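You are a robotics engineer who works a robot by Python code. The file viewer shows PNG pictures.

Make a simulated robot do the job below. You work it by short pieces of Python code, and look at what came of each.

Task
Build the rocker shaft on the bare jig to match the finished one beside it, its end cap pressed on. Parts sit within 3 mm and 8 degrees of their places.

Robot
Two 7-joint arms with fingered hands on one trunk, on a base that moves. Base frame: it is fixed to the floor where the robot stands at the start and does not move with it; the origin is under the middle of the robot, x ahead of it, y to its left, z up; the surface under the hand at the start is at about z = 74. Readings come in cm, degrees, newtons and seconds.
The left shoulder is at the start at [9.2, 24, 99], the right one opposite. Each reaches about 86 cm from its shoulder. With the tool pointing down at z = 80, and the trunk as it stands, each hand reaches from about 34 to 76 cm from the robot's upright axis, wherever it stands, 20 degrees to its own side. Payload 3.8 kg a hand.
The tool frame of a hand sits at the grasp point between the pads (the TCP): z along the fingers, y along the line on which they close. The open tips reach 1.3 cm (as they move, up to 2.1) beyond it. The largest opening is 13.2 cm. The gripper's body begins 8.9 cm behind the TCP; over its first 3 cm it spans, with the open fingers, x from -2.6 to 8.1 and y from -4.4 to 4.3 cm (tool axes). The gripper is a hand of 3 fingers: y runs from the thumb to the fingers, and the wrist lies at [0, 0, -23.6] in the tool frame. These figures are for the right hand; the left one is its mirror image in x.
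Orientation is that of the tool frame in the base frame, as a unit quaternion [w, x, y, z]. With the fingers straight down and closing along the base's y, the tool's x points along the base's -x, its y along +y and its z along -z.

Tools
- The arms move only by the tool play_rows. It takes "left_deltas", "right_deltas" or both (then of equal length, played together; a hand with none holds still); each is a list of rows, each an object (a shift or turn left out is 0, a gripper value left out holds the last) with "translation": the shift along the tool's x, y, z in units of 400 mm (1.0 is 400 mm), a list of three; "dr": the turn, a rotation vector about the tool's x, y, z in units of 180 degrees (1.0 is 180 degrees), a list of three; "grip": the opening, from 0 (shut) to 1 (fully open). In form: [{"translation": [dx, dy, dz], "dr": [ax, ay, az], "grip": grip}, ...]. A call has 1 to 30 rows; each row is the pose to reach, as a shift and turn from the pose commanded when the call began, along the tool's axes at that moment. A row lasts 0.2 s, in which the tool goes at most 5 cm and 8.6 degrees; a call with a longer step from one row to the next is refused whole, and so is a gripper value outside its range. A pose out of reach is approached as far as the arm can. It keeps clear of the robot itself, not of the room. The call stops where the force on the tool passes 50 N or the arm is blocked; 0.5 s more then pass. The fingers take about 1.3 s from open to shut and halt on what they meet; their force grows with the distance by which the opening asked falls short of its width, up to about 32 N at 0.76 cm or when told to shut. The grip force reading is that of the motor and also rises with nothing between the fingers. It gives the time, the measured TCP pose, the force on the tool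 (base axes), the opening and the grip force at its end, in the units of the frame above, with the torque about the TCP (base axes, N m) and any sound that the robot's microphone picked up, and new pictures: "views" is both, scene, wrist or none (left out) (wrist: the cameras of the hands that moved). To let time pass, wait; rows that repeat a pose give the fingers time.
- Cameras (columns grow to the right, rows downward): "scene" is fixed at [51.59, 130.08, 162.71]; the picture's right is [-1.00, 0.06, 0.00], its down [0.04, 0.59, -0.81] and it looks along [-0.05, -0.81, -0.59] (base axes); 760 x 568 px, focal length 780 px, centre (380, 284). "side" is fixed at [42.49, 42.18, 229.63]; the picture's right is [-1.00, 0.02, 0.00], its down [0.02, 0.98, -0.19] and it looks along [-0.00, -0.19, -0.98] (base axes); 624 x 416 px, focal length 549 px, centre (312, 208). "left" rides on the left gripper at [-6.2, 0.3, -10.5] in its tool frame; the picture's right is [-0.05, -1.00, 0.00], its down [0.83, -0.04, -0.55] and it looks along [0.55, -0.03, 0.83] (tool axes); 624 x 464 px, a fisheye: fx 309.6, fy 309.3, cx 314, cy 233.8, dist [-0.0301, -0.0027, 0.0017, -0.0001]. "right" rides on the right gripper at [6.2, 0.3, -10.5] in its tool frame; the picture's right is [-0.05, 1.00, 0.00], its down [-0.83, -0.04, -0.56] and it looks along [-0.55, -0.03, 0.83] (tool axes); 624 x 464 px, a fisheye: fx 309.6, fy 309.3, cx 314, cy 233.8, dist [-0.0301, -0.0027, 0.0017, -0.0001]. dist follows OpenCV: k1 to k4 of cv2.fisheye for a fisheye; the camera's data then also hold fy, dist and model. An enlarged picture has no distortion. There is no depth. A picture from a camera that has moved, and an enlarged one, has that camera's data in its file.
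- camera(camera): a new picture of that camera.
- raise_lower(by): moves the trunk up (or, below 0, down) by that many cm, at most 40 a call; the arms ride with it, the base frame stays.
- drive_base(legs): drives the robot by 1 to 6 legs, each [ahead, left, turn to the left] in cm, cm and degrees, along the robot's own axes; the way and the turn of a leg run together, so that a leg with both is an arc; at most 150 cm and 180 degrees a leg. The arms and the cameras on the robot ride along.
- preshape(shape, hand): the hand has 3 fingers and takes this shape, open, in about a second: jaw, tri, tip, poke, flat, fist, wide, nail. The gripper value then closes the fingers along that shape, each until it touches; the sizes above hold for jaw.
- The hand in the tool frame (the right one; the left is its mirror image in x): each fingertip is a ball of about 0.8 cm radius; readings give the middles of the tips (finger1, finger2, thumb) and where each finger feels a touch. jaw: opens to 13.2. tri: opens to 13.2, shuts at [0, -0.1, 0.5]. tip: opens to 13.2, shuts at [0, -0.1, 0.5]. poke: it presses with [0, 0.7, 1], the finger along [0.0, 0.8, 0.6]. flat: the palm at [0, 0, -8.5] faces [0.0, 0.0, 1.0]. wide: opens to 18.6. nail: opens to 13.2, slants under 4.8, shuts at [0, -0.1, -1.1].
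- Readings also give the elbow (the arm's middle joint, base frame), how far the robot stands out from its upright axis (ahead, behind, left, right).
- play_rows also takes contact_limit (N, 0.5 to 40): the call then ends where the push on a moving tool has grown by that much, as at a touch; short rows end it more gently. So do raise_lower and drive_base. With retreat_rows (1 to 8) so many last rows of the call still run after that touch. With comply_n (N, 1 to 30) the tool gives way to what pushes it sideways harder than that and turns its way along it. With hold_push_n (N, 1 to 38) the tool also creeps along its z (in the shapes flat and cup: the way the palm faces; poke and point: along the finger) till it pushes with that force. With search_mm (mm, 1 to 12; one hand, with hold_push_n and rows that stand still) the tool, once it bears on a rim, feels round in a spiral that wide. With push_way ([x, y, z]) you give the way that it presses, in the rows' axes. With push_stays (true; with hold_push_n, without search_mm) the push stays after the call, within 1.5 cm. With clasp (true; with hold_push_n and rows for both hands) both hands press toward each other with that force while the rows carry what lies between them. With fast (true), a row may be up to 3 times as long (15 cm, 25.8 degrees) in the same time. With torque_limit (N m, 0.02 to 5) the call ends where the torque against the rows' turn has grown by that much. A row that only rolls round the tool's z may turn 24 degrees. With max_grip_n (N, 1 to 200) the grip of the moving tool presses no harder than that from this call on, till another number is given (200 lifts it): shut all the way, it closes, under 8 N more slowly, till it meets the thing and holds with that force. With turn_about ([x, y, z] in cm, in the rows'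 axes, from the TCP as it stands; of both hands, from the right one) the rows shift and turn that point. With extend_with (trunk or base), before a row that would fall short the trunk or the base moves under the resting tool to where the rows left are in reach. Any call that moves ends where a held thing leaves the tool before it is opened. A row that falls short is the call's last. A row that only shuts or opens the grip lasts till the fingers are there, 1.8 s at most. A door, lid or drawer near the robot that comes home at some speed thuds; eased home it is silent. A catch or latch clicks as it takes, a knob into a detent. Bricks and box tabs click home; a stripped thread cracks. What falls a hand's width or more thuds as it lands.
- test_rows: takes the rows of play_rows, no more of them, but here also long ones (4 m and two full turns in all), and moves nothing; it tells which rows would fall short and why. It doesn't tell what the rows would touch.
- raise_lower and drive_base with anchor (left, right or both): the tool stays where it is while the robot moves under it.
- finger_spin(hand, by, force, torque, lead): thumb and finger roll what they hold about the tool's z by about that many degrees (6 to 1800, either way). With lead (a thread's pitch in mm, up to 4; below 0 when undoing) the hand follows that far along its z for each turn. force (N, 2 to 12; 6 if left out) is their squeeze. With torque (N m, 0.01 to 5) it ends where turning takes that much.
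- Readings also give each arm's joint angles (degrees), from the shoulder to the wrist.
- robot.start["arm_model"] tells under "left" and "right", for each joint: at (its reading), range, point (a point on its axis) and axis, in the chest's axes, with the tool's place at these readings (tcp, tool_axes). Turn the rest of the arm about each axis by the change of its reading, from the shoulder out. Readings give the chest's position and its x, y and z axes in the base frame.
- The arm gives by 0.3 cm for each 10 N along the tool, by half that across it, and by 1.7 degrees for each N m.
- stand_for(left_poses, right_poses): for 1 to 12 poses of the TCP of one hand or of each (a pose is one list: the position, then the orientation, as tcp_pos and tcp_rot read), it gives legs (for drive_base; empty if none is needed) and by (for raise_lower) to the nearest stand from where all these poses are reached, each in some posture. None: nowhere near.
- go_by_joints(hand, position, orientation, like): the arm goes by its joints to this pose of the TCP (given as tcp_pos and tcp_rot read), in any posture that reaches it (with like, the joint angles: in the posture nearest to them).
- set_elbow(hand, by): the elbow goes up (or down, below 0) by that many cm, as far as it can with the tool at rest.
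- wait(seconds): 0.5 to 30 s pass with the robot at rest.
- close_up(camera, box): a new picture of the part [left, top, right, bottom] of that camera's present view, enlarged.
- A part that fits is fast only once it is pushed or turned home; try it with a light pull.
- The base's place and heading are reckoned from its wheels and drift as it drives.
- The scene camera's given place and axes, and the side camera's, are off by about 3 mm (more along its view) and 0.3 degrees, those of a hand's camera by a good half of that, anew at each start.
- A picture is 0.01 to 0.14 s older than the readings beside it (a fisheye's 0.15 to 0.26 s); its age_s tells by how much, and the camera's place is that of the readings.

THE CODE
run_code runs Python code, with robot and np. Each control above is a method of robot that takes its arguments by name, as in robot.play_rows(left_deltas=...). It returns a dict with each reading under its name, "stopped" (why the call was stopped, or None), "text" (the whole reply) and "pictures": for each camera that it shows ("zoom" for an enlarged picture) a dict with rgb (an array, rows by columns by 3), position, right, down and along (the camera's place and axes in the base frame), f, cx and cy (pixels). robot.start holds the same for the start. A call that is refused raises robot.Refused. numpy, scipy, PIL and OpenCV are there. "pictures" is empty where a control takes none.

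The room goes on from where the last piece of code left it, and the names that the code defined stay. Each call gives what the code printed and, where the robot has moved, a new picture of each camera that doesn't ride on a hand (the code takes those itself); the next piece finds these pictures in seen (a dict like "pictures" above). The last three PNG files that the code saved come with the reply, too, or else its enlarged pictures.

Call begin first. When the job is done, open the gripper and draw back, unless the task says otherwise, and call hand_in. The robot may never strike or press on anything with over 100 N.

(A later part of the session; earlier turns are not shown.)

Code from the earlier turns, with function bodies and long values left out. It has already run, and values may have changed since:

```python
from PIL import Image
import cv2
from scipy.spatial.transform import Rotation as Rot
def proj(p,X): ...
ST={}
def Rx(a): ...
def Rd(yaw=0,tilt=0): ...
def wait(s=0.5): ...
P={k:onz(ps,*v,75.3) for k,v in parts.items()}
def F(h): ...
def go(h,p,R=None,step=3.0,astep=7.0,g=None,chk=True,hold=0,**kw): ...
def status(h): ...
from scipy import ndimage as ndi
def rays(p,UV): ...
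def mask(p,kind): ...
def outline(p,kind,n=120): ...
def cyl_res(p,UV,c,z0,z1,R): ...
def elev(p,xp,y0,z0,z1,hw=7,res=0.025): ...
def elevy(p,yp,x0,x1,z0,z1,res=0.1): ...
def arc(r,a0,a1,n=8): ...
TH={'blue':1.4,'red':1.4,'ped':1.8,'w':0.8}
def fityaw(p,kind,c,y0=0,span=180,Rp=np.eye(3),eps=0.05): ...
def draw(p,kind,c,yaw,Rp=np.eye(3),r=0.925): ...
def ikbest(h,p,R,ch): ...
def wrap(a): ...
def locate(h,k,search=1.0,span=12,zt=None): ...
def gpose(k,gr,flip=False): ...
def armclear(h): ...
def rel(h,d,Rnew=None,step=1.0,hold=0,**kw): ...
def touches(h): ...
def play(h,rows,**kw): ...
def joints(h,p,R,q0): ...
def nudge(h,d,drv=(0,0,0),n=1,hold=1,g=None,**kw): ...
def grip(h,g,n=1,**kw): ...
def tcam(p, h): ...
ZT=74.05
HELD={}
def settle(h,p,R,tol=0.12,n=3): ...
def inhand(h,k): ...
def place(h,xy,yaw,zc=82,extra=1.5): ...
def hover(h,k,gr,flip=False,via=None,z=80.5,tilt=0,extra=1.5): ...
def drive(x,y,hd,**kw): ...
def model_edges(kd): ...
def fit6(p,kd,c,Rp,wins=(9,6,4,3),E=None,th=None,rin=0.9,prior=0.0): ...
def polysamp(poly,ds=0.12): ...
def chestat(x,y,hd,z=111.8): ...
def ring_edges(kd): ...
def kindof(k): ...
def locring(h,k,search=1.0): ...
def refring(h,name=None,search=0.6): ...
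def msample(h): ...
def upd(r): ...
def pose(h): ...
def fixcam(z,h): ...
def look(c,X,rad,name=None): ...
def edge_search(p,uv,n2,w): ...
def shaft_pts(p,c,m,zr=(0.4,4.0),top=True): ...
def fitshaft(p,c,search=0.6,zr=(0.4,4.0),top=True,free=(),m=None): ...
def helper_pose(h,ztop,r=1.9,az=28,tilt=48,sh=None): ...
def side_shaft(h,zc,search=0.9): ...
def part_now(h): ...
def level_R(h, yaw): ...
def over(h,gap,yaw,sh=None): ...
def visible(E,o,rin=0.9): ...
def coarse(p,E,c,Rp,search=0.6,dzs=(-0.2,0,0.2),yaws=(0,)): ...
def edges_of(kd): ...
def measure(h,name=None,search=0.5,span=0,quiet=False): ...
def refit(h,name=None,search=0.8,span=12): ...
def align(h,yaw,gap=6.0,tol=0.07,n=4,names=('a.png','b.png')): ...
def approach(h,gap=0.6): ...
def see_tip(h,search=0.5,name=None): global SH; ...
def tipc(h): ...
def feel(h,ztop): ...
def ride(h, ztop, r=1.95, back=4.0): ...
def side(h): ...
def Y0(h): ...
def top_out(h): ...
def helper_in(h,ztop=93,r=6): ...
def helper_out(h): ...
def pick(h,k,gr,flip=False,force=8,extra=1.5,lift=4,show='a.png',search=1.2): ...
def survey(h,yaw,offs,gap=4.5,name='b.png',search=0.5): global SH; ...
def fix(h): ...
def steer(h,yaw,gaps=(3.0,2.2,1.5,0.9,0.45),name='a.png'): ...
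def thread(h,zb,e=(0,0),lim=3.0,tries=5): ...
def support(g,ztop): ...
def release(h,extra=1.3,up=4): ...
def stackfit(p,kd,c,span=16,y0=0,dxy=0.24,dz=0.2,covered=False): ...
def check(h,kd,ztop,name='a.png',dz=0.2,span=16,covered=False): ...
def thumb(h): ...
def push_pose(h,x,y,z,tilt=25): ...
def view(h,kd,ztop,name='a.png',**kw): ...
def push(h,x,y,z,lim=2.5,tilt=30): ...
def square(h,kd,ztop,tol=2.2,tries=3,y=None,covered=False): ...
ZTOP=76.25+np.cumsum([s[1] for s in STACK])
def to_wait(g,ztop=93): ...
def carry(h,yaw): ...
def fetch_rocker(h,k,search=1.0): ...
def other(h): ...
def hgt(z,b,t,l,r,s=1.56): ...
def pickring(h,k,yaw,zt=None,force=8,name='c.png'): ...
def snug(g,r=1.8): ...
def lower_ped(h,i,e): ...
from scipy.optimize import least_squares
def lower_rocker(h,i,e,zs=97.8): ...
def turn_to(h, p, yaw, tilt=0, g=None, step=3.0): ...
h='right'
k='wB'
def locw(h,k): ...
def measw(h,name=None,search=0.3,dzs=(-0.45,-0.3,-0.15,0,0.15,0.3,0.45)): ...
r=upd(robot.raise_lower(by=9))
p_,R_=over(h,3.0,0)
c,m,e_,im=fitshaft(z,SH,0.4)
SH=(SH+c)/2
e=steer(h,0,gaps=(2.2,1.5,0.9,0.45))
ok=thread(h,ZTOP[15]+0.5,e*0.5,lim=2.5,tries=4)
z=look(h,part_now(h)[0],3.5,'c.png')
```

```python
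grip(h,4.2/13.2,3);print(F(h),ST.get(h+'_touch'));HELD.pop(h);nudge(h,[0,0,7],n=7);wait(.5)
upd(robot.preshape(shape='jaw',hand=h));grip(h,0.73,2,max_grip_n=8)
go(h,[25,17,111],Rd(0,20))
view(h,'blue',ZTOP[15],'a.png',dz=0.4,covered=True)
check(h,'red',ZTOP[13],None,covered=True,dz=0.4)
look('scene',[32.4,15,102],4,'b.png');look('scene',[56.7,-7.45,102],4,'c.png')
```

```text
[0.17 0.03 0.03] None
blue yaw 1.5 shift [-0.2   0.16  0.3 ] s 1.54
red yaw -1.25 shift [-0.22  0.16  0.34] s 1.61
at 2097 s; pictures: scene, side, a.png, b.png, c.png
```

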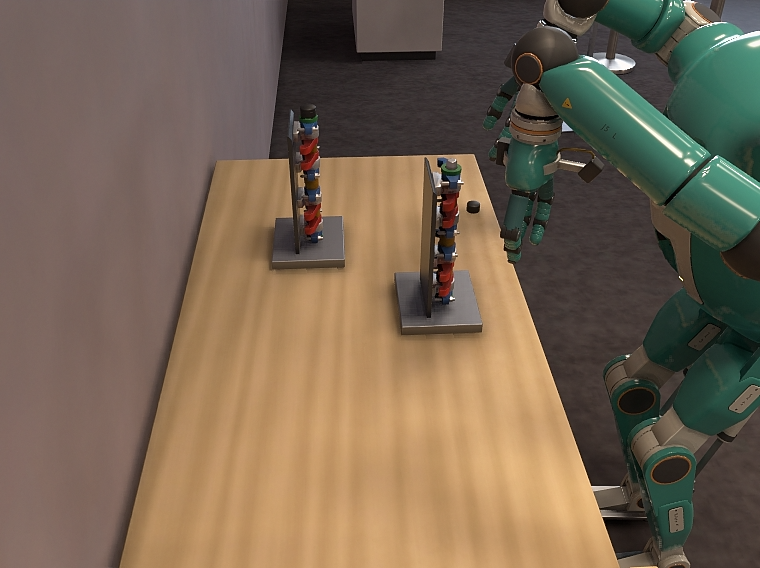

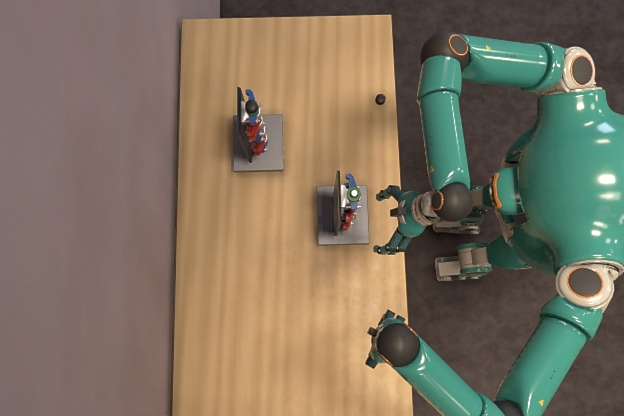

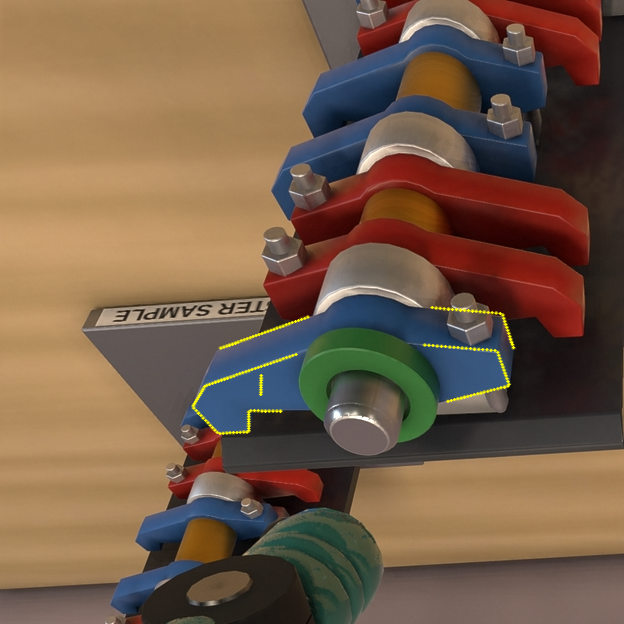

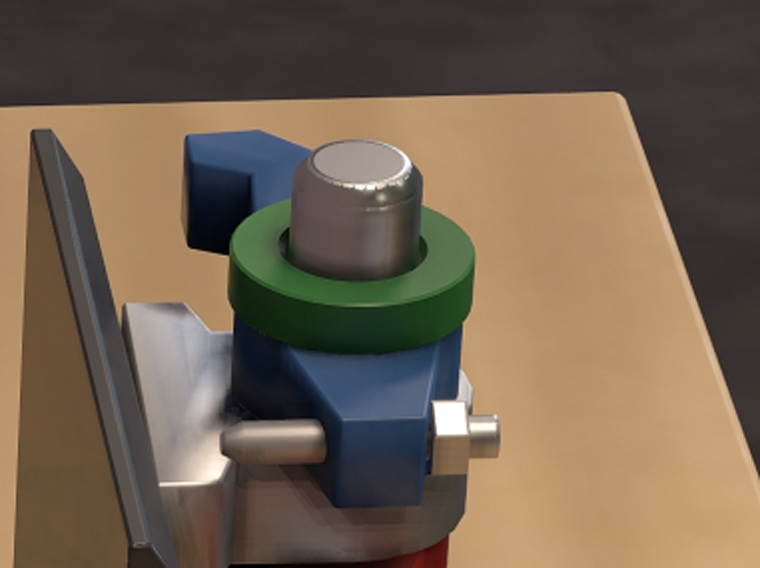

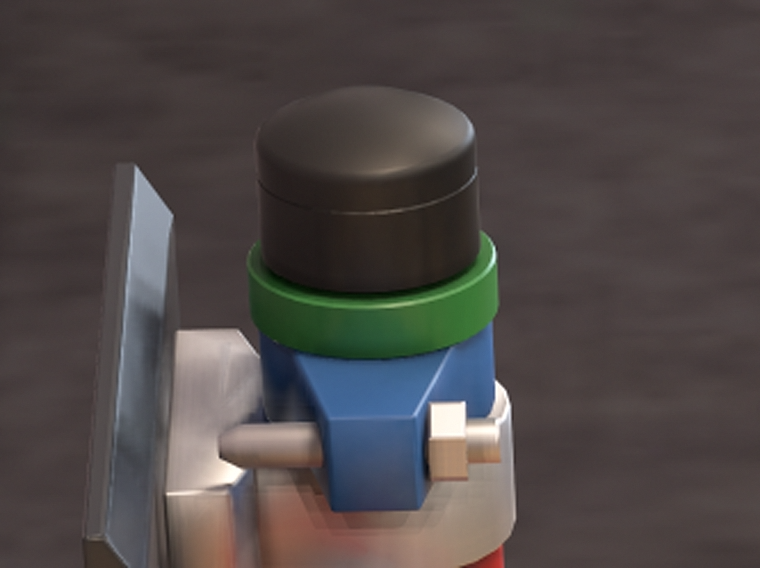

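```python
nudge(h,[-2,-4,0.5],n=3);go(h,[25,-12,104],Rd(0))
def strip(c,zs=(80.5,89.5,98.5)):
    ims=[]
    for zc in zs[::-1]:
        z=look('scene',[c[0],c[1],zc],5.5);im=z['rgb'];H,W=im.shape[:2];ims.append(im[:,W//2-190:W//2+190])
    return ims
A=strip(SH);B=strip([56.7,-7.45])
for n,a,b in zip('abc',A,B): Image.fromarray(np.hstack([b,a])).save(n+'.png')
```

```text
at 2101 s; pictures: scene, side, a.png, b.png, c.png
```

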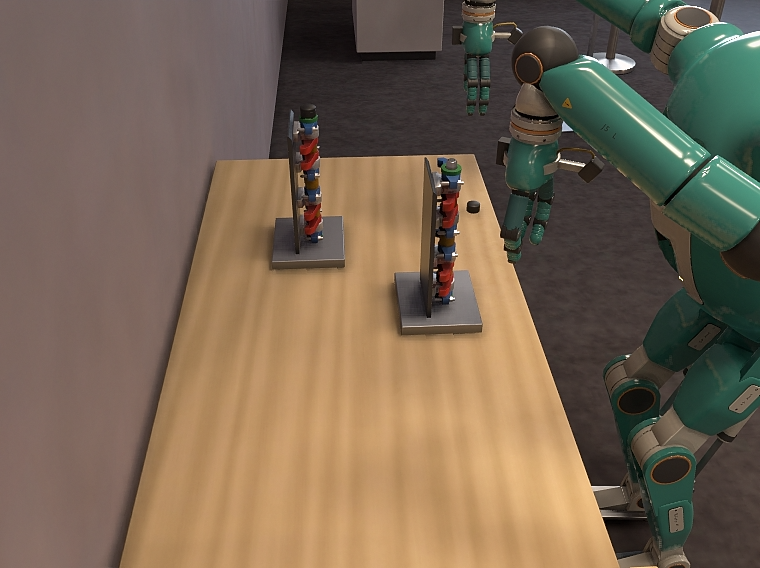

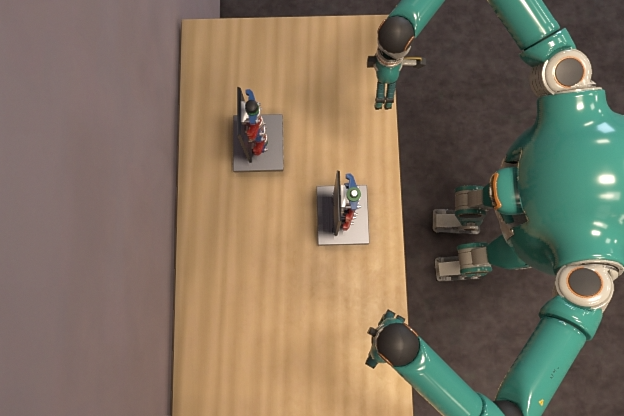

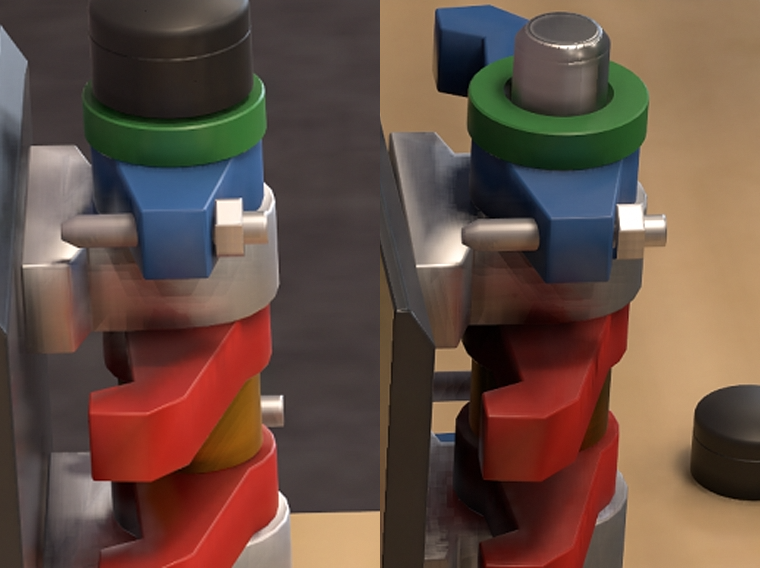

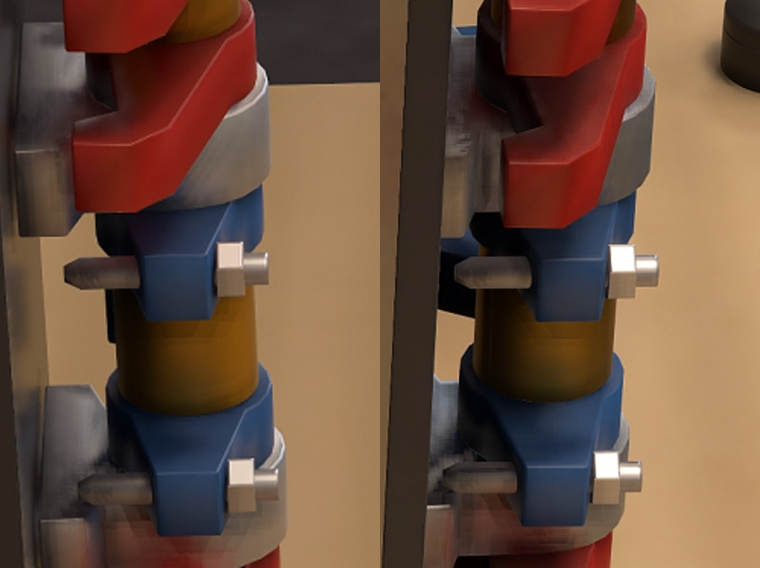

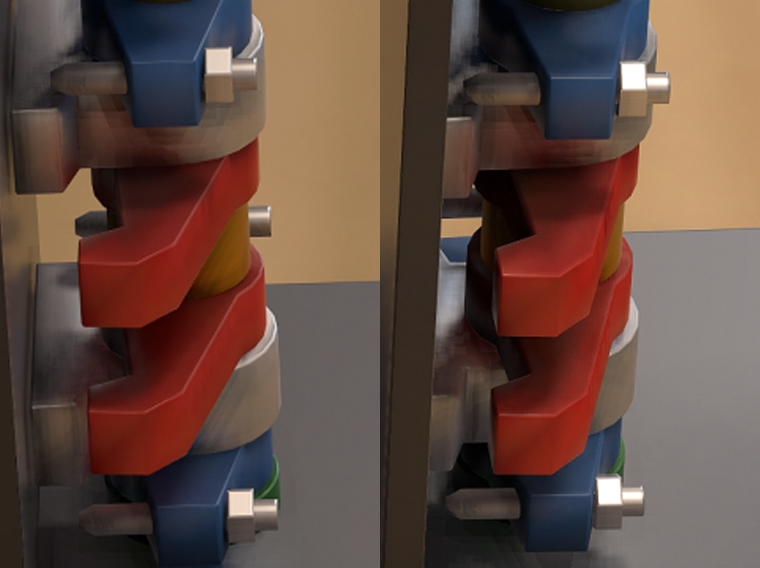

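```python
k='cap'
go(h,[22.5,-19.9,84],Rd(0),g=4.6/13.2)
go(h,[21.4,-20,80],Rd(0),hold=1);wait(.5);status(h);print(armclear(h))
zc1=look(h,[21.4,-19.9,75.2],3,'a.png')
go(h,[21.4,-20,77.6],Rd(0),hold=1);wait(.5)
zc2=look(h,[21.4,-19.9,75.2],3,'b.png')
look('scene',[21.4,-19.9,75.2],4,'c.png')
for z in(zc1,zc2):
    UV=outline(z,'black')
    r=least_squares(lambda x:cyl_res(z,UV,x[:2],ZT,ZT+x[2],x[3]),[21.4,-19.9,1.8,1.45],loss='soft_l1',f_scale=0.02);print(r.x,np.std(r.fun))
```

```text
right [ 21.37 -19.93  79.93] yaw 0.34 z [ 0.  0. -1.] F [0.17 0.06 0.14] w 4.58 gf 0.1 q [74.7, 86.9, -79.6, 115.1, 83.4, -65.0, -42.6]
{'bare': 26.0, 'master': 28.1, 'table': 11.4, 'wall': 55.2, 'shaft': 29.6}
[ 22.164 -19.998   0.045   1.596] 0.014448363010159853
[ 22.334 -19.993   0.004   1.62 ] 0.020221420099630075
at 2105 s; pictures: scene, side, a.png, b.png, c.png
```

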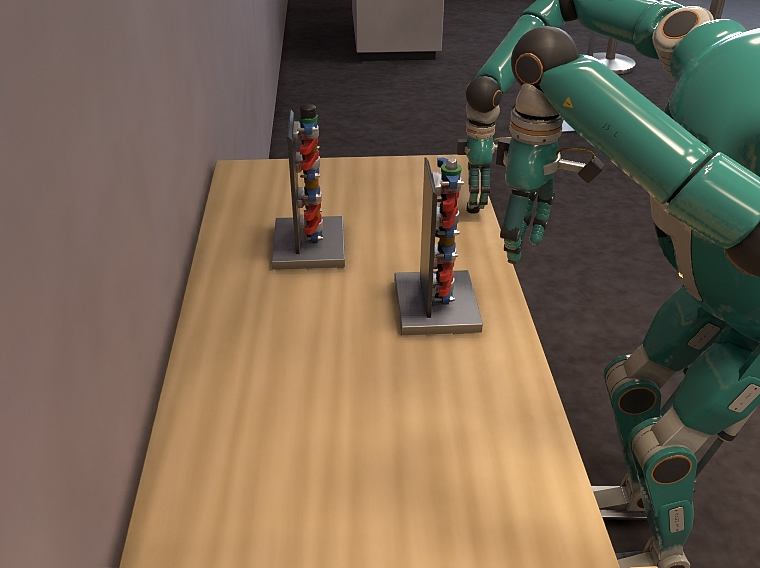

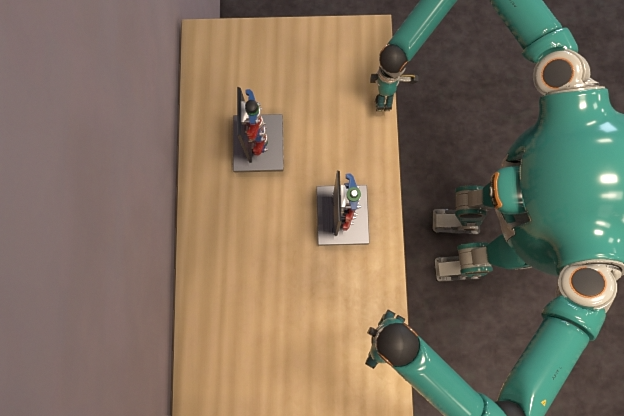

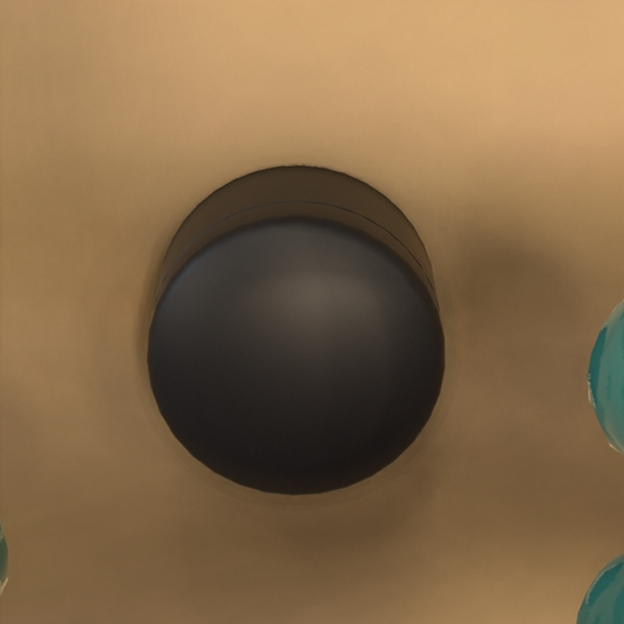

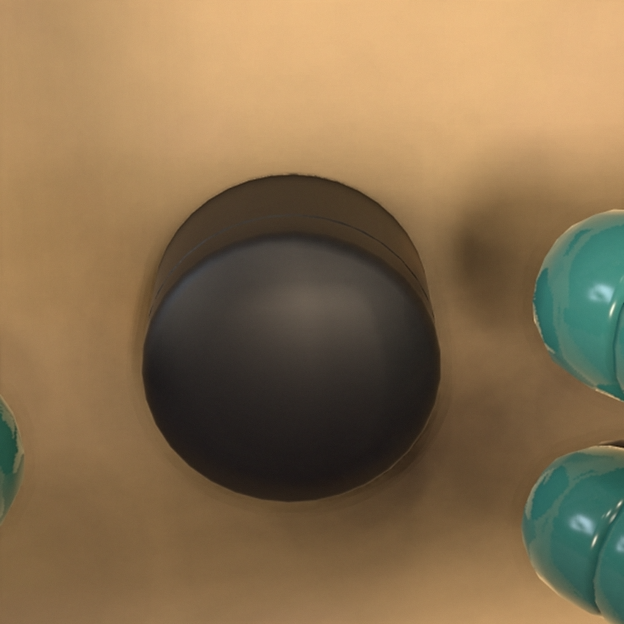

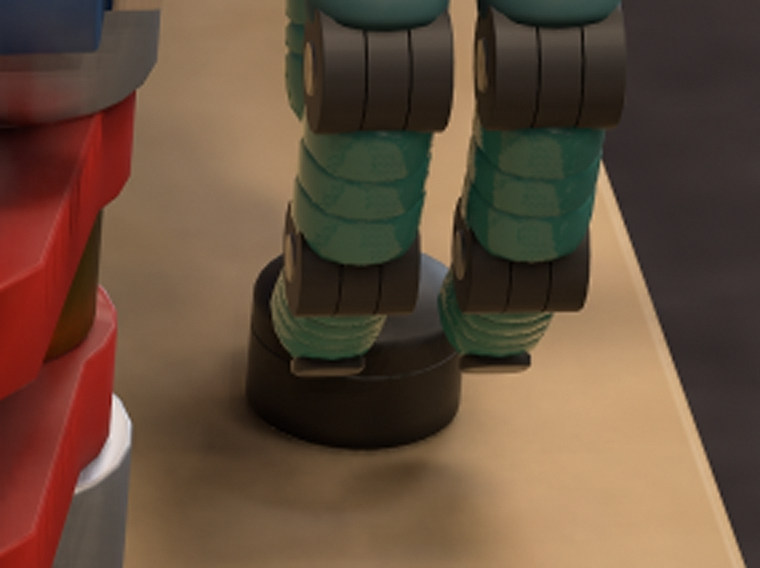

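```python
def darkline(z,c=(296,335),n=120):
    G=ndi.gaussian_filter(z['rgb'].astype(np.float32).sum(2),1.0);out=[]
    for a in np.linspace(0,2*np.pi,n,endpoint=False):
        t=np.arange(120,200,0.25);x=c[0]+t*np.cos(a);y=c[1]+t*np.sin(a)
        v=ndi.map_coordinates(G,[y-.5,x-.5],order=1);gr=v[12:]-v[:-12];j=gr.argmax()+6;out.append((x[j],y[j]))
    return np.array(out)
ims=[]
for z in(zc1,zc2):
    UV=darkline(z)
    r=least_squares(lambda x:cyl_res(z,UV,x[:2],ZT,ZT+x[2],x[3]),[21.4,-19.9,1.8,1.45],loss='cauchy',f_scale=0.02);print(r.x,np.median(np.abs(r.fun)))
    im=z['rgb'].copy()
    a=np.linspace(0,2*np.pi,60,endpoint=False);N=np.c_[np.cos(a),np.sin(a),0*a]
    for hh,col in((0,(255,255,0)),(1.3,(0,255,255)),(r.x[2],(255,0,255))):
        for u,v in proj(z,np.r_[r.x[:2],ZT+hh]+N*r.x[3]): cv2.circle(im,(int(u*4-2),int(v*4-2)),4,col,-1,cv2.LINE_AA,2)
    ims.append(im)
Image.fromarray(ims[0]).save('a.png');Image.fromarray(ims[1]).save('b.png')
```

```text
[ 21.507 -19.941   1.605   1.483] 0.003153353543003168
[ 21.565 -19.942   1.613   1.483] 0.004401228485370501
at 2105 s; pictures: a.png, b.png
```

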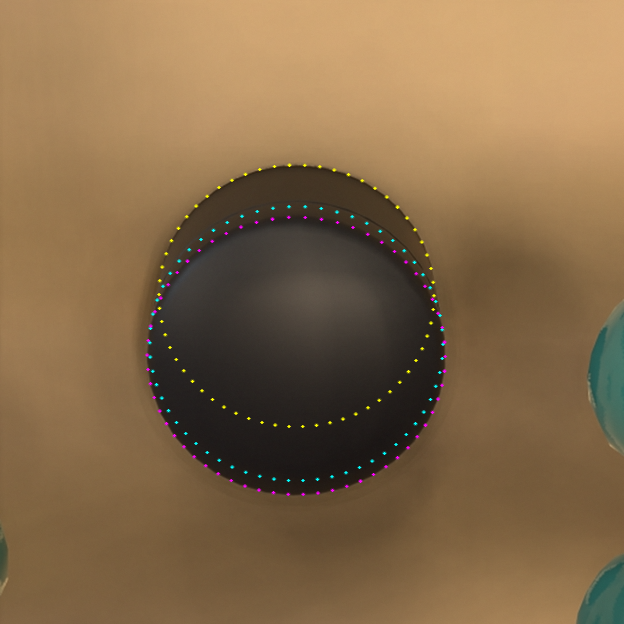

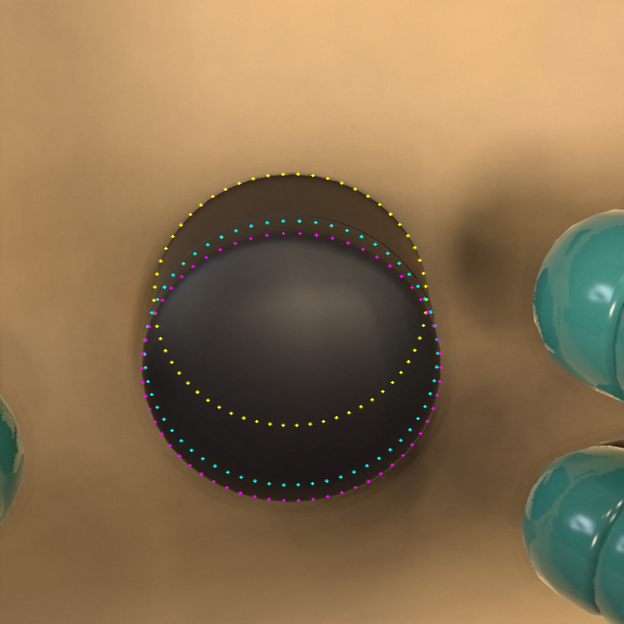

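```python
_ring_edges=ring_edges
def ring_edges(kd):
    if kd!='cap': return _ring_edges(kd)
    a=np.linspace(0,2*np.pi,120,endpoint=False);N=np.c_[np.cos(a),np.sin(a),0*a]
    return [(N*1.483,N,3),(N*1.483-[0,0,1.61],N,1)]
TH['cap']=1.61;P['cap']=np.array([21.55,-19.94,ZT+1.61])
def loccap(h):
    wait(.5);z=look(h,P['cap'],3.0);E=edges_of('cap')
    c,_=coarse(z,E,P['cap'],np.eye(3),0.32,dzs=(0,));c2,Rw,e,im=fit6(z,'cap',c,np.eye(3),E=E,wins=(6,4,3))
    print('cap',c,c2,np.degrees(Rw[:2,2]).round(1),'e %.2f'%e);P['cap']=c;return im
R=Rd(0);off=-R[:2,1]*0.1
loccap(h);t,R0=pose(h);nudge(h,np.r_[P[k][:2]+off-t[:2],-0.4],np.degrees(Rot.from_matrix(R@R0.T).as_rotvec()),hold=1)
nudge(h,[0,0,-2.4],n=14,hold=0,contact_limit=3.0)
assert pose(h)[0][2]<75.8
nudge(h,[0,0,0.15]);loccap(h);e=P[k][:2]+off-pose(h)[0][:2];print('offset',e)
if np.linalg.norm(e)>0.15: nudge(h,np.r_[e,0.03],hold=1);loccap(h)
inhand(h,k);print(HELD[h][1]);grip(h,0,3,max_grip_n=10);wait(.6);status(h);print(ST.get(h+'_touch'))
assert ST[h+'_grasp_force']>4 and all(x is not None for x in ST[h+'_touch'])
r=nudge(h,[0,0,4],n=5);print(r['stopped'])
measure(h,'a.png',search=0.4);print(ST.get(h+'_touch'));look('scene',part_now(h)[0],3.5,'b.png')
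```

```text
cap [ 21.59 -19.94  75.66] [ 21.457 -19.943  75.882] [-0.6 -0.1] e 0.22
STOPPED stopped in row 12 (right hand): the force on the tool changed by as much as was asked; the [ 21.41 -19.92  75.49] [-1.  -1.1  0.9]
cap [ 21.51 -19.98  75.66] [ 21.257 -19.959  76.036] [-2.4  0.1] e 0.27
offset [-0.    -0.066]
[ 0.     0.034 -0.031]
right [ 21.35 -19.99  75.63] yaw -0.11 z [ 0.002 -0.    -1.   ] F [ 0.07 -0.08 -0.06] w 2.2 gf 8.4 q [73.2, 83.5, -83.4, 111.9, 79.5, -60.4, -41.2]
[[0.9, 1.28, 0.52], [-0.78, 1.45, 0.35], [-0.02, -1.26, 0.28]]
None
in hand [ 0.163  0.214 -0.504] axis [-2.7  1.3] yaw rel -19.4 e 0.25
[[0.97, 1.28, 0.44], [-0.76, 1.5, 0.45], [-0.03, -1.34, 0.29]]
at 2115 s; pictures: scene, side, a.png, b.png
```

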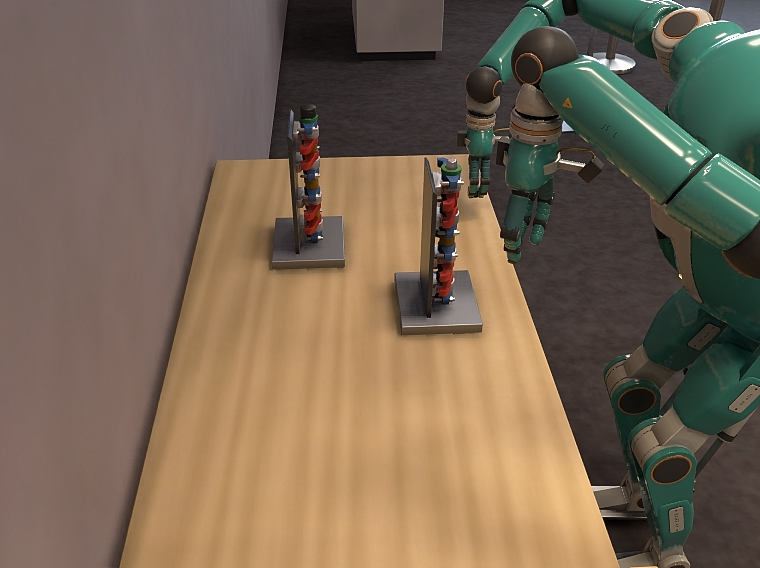

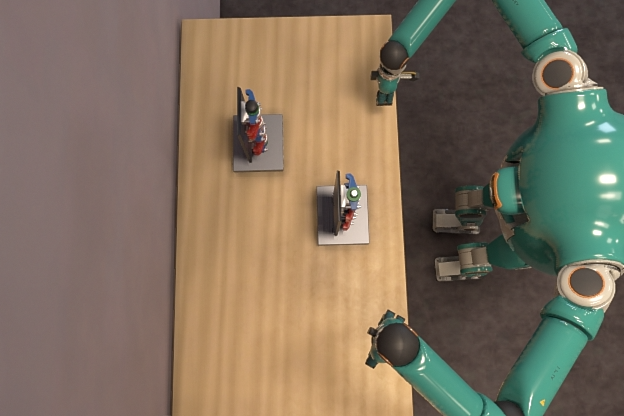

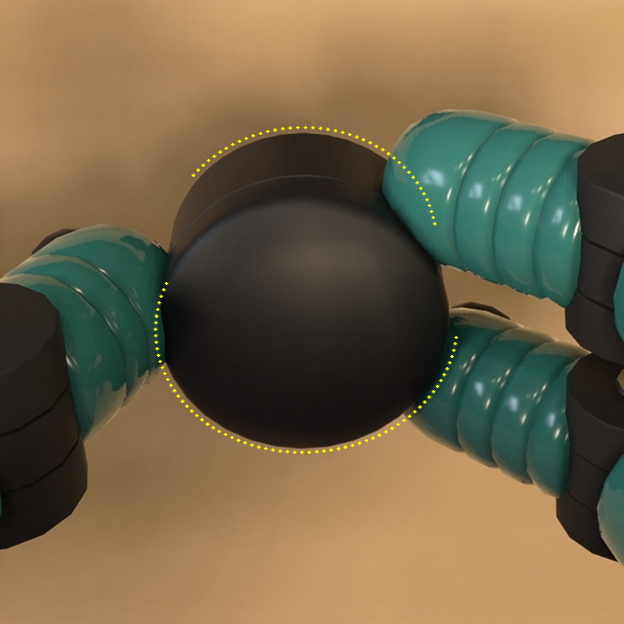

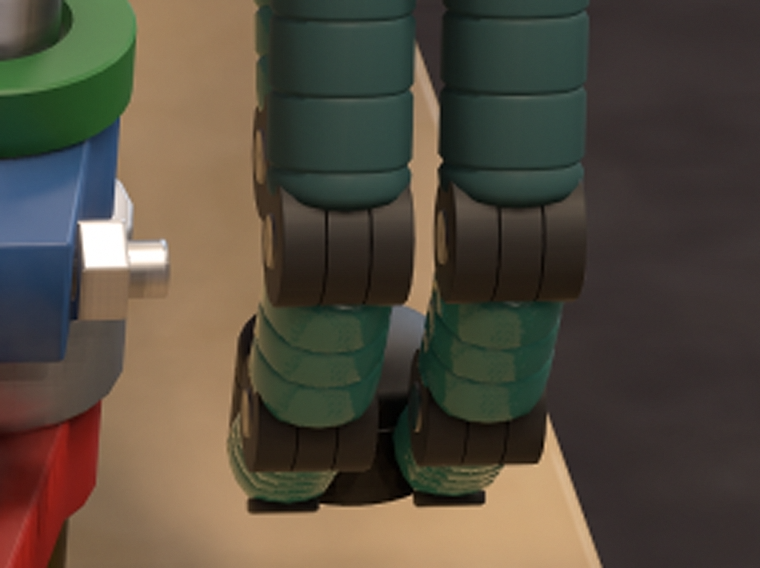

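```python
def fitcap(z,c,Rw,free_tilt=True,wins=(14,8,5,4),zprior=0.0):
    rgb=ndi.gaussian_filter(z['rgb'].astype(np.float32),(1,1,0));G=rgb.sum(2);c0=c.copy()
    a=np.linspace(0,2*np.pi,180,endpoint=False);N0=np.c_[np.cos(a),np.sin(a),0*a];Rstart=Rw.copy()
    for w in wins:
        o=Rw.T@(np.array(z['position'])-c);X1=N0*1.483;X2=N0*1.483-[0,0,1.61]
        v=o-X1;m1=(N0*v).sum(1)/np.linalg.norm(v,axis=1)<-0.05;v=o-X2;m2=(N0*v).sum(1)/np.linalg.norm(v,axis=1)>0.05
        X=np.vstack([X1[m1],X2[m2]]);N=np.vstack([N0[m1],N0[m2]])
        uv=proj(z,c+X@Rw.T);tg=proj(z,c+(X+np.cross([0,0,1],N)*.01)@Rw.T)-uv;tg/=np.linalg.norm(tg,axis=1)[:,None];n2=np.c_[tg[:,1],-tg[:,0]]
        n2*=np.sign(((proj(z,c+(X+N*.01)@Rw.T)-uv)*n2).sum(1))[:,None]
        s=np.arange(-w-1.5,w+1.51,0.25);Q=uv[:,None]+n2[:,None]*s[None,:,None]-.5
        V=ndi.map_coordinates(G,[Q[...,1],Q[...,0]],order=1,mode='nearest');gr=V[:,12:]-V[:,:-12];j=gr.argmax(1);tgt=uv+n2*s[6:-6][j][:,None]
        def col(q): return rgb[np.clip(q[:,1].astype(int),0,rgb.shape[0]-1),np.clip(q[:,0].astype(int),0,rgb.shape[1]-1)]
        ci,co=col(tgt-5*n2),col(tgt+5*n2);teal=lambda q:(q[:,1]>q[:,0]*1.08)&(q[:,2]>q[:,0]*0.98)&(q[:,1]>q[:,2]*0.95)
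        ok=(gr.max(1)>25)&~teal(ci)&~teal(co)&(ci.max(1)<95)
        def f(x):
            R2=Rot.from_rotvec([x[3],x[4],0]).as_matrix()@Rw
            return np.r_[(((proj(z,c+x[:3]+X@R2.T)-tgt)*n2).sum(1))[ok],x[3:]*(3 if free_tilt else 1e4),(c[2]+x[2]-c0[2])*zprior]
        sol=least_squares(f,np.zeros(5),loss='soft_l1',f_scale=0.5,x_scale=[1,1,1,.3,.3])
        c=c+sol.x[:3];Rw=Rot.from_rotvec([sol.x[3],sol.x[4],0]).as_matrix()@Rw
    im=z['rgb'].copy()
    for (u,v),o_ in zip(proj(z,c+X@Rw.T),ok): cv2.circle(im,(int(u*4-2),int(v*4-2)),4,(255,255,0) if o_ else (255,0,0),-1,cv2.LINE_AA,2)
    return c,Rw,float(np.median(np.abs(sol.fun[:-3]))),int(ok.sum()),im
for z in(zc1,zc2):
    c,Rw,e,n,im=fitcap(z,np.array([21.55,-19.94,ZT+1.61]),np.eye(3));print('table',c,np.degrees(Rw[:2,2]).round(1),e,n)
def meascap(h,name=None,store=True,**kw):
    k,c_,Rp=HELD[h];wait(.5);t,R=pose(h);z=look(h,t+R@c_,3.0);t,R=pose(h)
    c,Rw,e,n,im=fitcap(z,t+R@c_,R@Rp,**kw);cn=R.T@(c-t);Rn=R.T@Rw
    print('cap in hand',cn,'axis',np.degrees(Rn[:2,2]).round(1),'e %.2f'%e,n)
    if name: Image.fromarray(im).save(name)
    if store: HELD[h]=(k,cn,Rn)
HELD[h]=('cap',np.array([0,0.2,-0.03]),Rd(0).T)
meascap(h,'b.png',store=False,free_tilt=False);meascap(h,'a.png',store=False)
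```

```text
table [ 21.53  -19.945  75.63 ] [ 0.6 -0.2] 0.24951090618449848 166
table [ 21.557 -19.948  75.667] [-0.3 -0.4] 0.4611974500656195 166
cap in hand [-0.012  0.179 -0.114] axis [0. 0.] e 0.25 121
cap in hand [ 0.047  0.188 -0.141] axis [2.6 0.6] e 0.25 120
at 2116 s; pictures: scene, side, b.png, a.png
```

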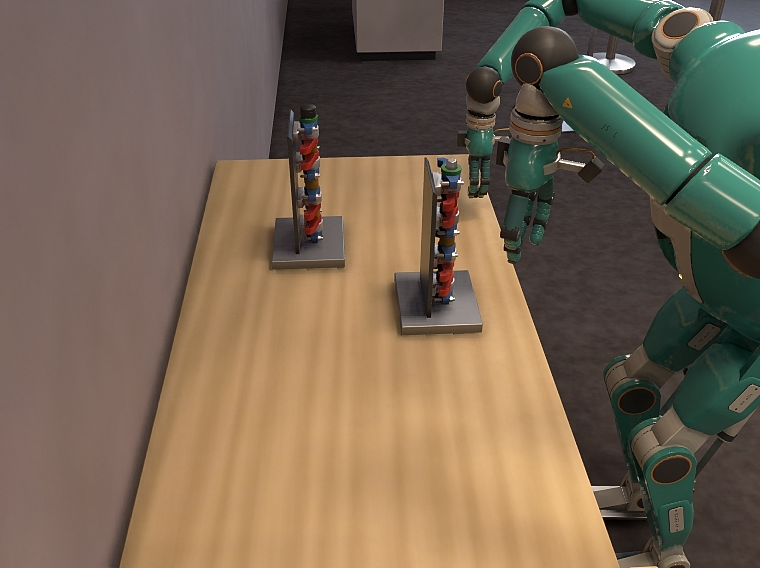

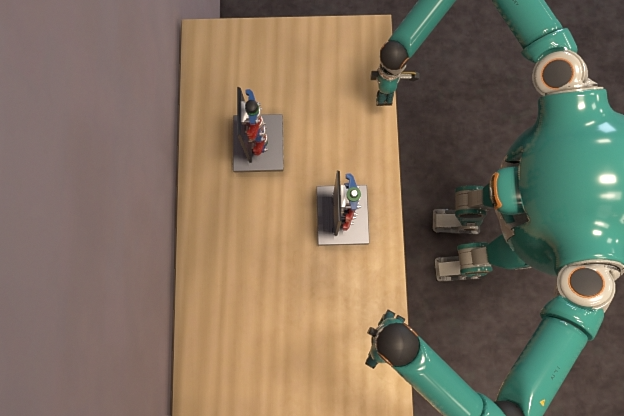

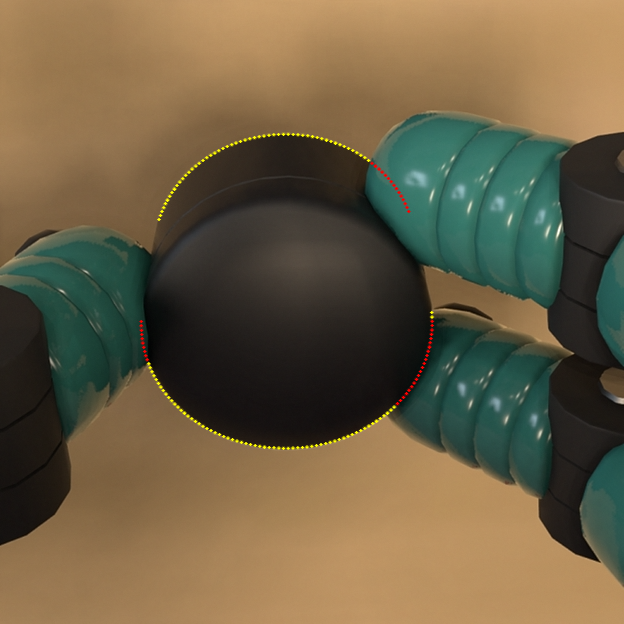

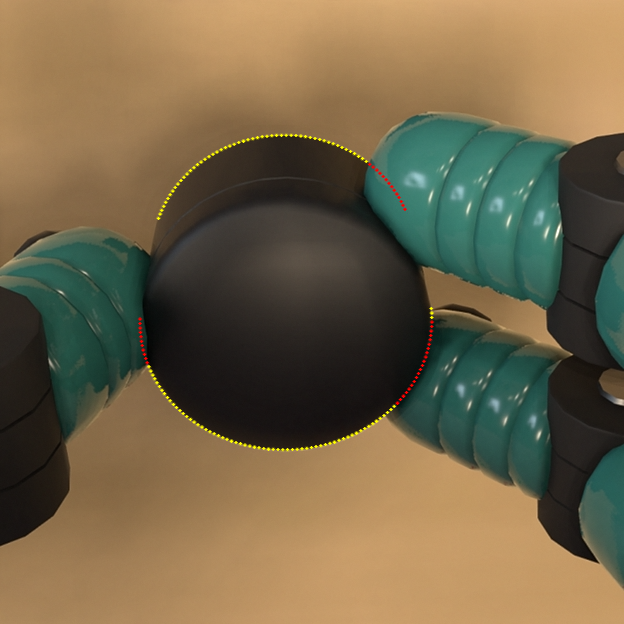

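```python
HELD[h]=('cap',np.array([0.017,0.183,-0.125]),Rot.from_rotvec(np.radians([0.3,-1.3,0])).as_matrix()@Rd(0).T)
print(np.degrees(HELD[h][2][:2,2]))
go(h,[24,-16,92],Rd(0));go(h,[31,-4,110],Rd(0))
meascap(h,None,store=False);meascap(h,None,store=False,free_tilt=False)
cs=[];ims=[]
for dx,dy in((2.2,0),(2.0,0.8),(2.0,-0.8)):
    p_,R_=over(h,2.5,0);go(h,p_+[dx,dy,0],R_,hold=1,step=2);wait(.5)
    z=look(h,SH,2.2);c,m,e_,im=fitshaft(z,SH,0.4);print('tip',c,'e %.2f'%e_);cs.append(c);ims.append(cv2.resize(im,(312,312)))
Image.fromarray(np.hstack(ims)).save('a.png');print(SH,np.mean(cs,0))
```

```text
[1.3 0.3]
cap in hand [ 0.019  0.2   -0.135] axis [2.3 0.9] e 0.24 113
cap in hand [-0.003  0.189 -0.122] axis [1.3 0.3] e 0.24 111
tip [ 32.359  14.989 104.32 ] e 0.63
tip [ 32.328  15.05  104.32 ] e 0.68
tip [ 32.362  15.107 104.32 ] e 0.63
[ 32.397  15.073 104.32 ] [ 32.35   15.048 104.32 ]
at 2126 s; pictures: scene, side, a.png
```

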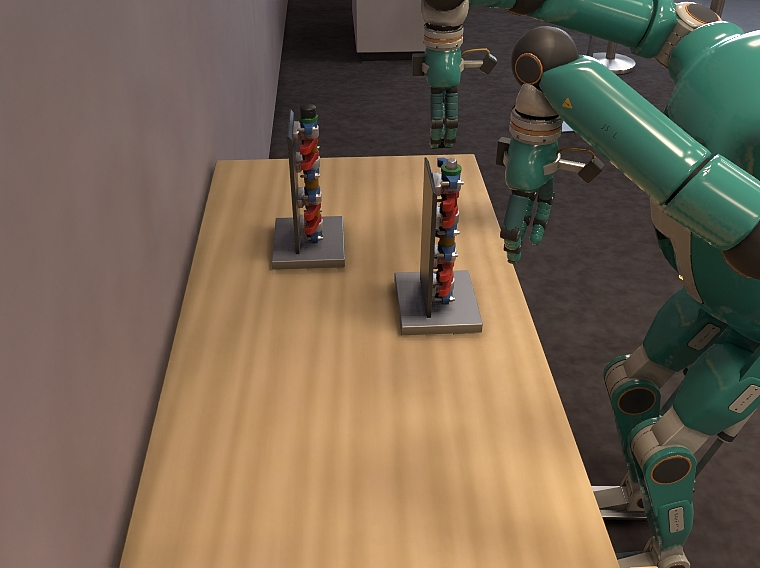

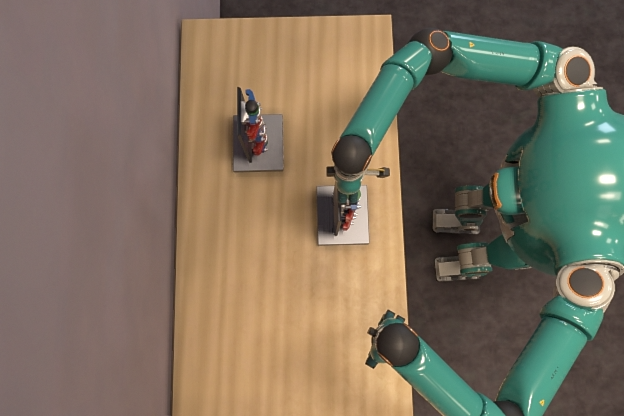

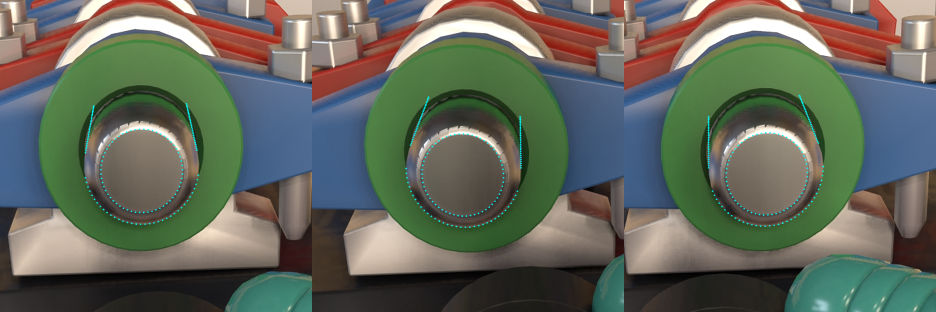

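```python
SH=np.array([32.36,15.05,104.32])
HELD[h]=('cap',np.array([0.015,0.193,-0.13]),Rot.from_rotvec(np.radians([0.6,-1.8,0])).as_matrix()@Rd(0).T)
p_,R_=over(h,3.0,0);go(h,p_,R_,hold=1,step=1.5);fix(h)
for i,gp in enumerate((2.2,1.5,0.9,0.4)):
    p_,R_=over(h,gp,0);t,R=pose(h);rv=np.degrees(Rot.from_matrix(R_@R.T).as_rotvec());c,Rw,b=part_now(h);e=SH[:2]-b[:2]
    if i>=1: rv=rv*0
    else: e=(p_-t)[:2]
    nudge(h,np.r_[e*(1.0 if i==0 else 0.6),p_[2]-t[2]],rv*0.8,n=2,hold=1);fix(h)
    c,Rw,b=part_now(h);print('gap %.2f off'%(b[2]-SH[2]),SH[:2]-b[:2],'tilt',np.degrees(Rw[:2,2]).round(1))
e=SH[:2]-b[:2]
r=nudge(h,np.r_[e*0.5,ZTOP[16]+0.1-b[2]],n=16,hold=0,contact_limit=3.0);wait(.8);fix(h)
c,Rw,b=part_now(h);print('bottom',b,'F',F(h),r['stopped'],[l for l in r['text'].split('\n') if 'sound' in l or 'click' in l])
look(h,c,3.0,'a.png');look('scene',[32.4,15,104],3.5,'b.png')
```

```text
gap 2.17 off [ 0.032 -0.104] tilt [0. 0.]
gap 1.59 off [-0.093  0.141] tilt [0. 0.]
gap 0.86 off [ 0.007 -0.029] tilt [0. 0.]
gap 0.46 off [0.042 0.001] tilt [0. 0.]
bottom [ 32.338  15.104 103.172] F [0.21 0.09 0.68] None []
at 2137 s; pictures: scene, side, a.png, b.png
```

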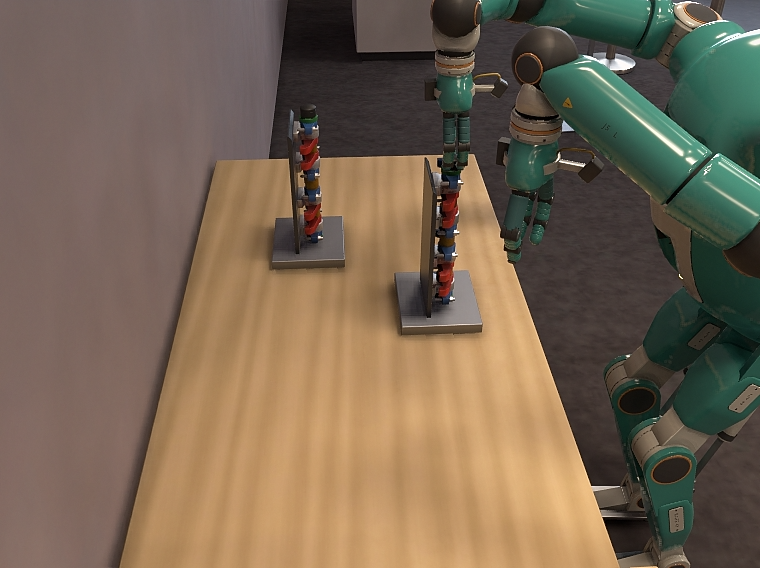

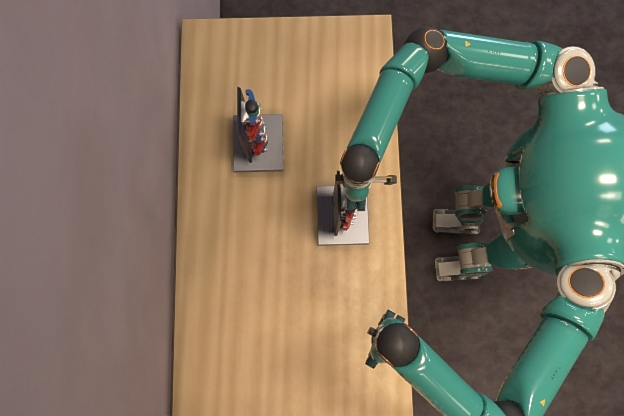

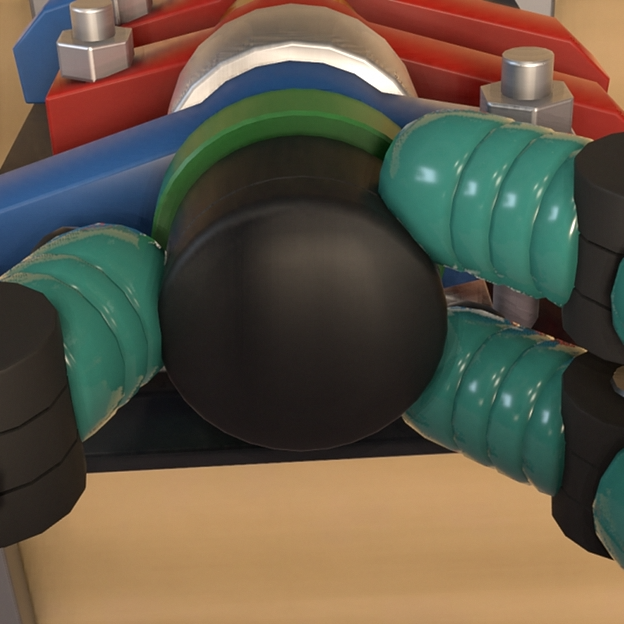

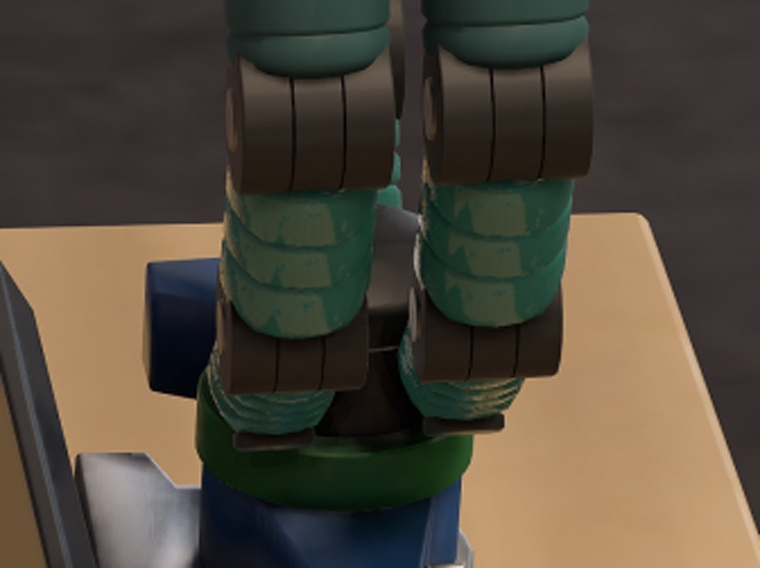

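```python
def brief(r): print([l for l in r['text'].split('\n') if not any(w in l for w in('joint','elbow','chest','stands','trunk','robot x','fingertips','shape','left_'))])
z0=pose(h)[0][2]
r=play(h,[{}]*8,hold_push_n=8);brief(r);print(pose(h)[0][2]-z0)
meascap(h,'a.png',store=False,wins=(6,4,4))
```

```text
['time: 2138.6', 'right_tcp_pos: [32.41, 14.99, 104.45]', 'right_tcp_rot: [-0.015, -0.001, 1.0, 0.006]', 'right_wrist_force: [1.4, -0.5, 8.2]', 'right_mean force: [0.28, -0.4, 6.56]', 'right_torque: [0.01, 0.01, 0.03]', 'right_grip_width: 2.24', 'right_grasp_force: 10.4', 'right_touch: [[0.85, 1.26, 0.41], [-0.84, 1.47, 0.42], [0.01, -1.29, 0.34]]']
-0.19955163028537015
cap in hand [ 0.006  0.181 -0.255] axis [1.9 1.1] e 0.23 49
at 2139 s; pictures: scene, side, a.png
```

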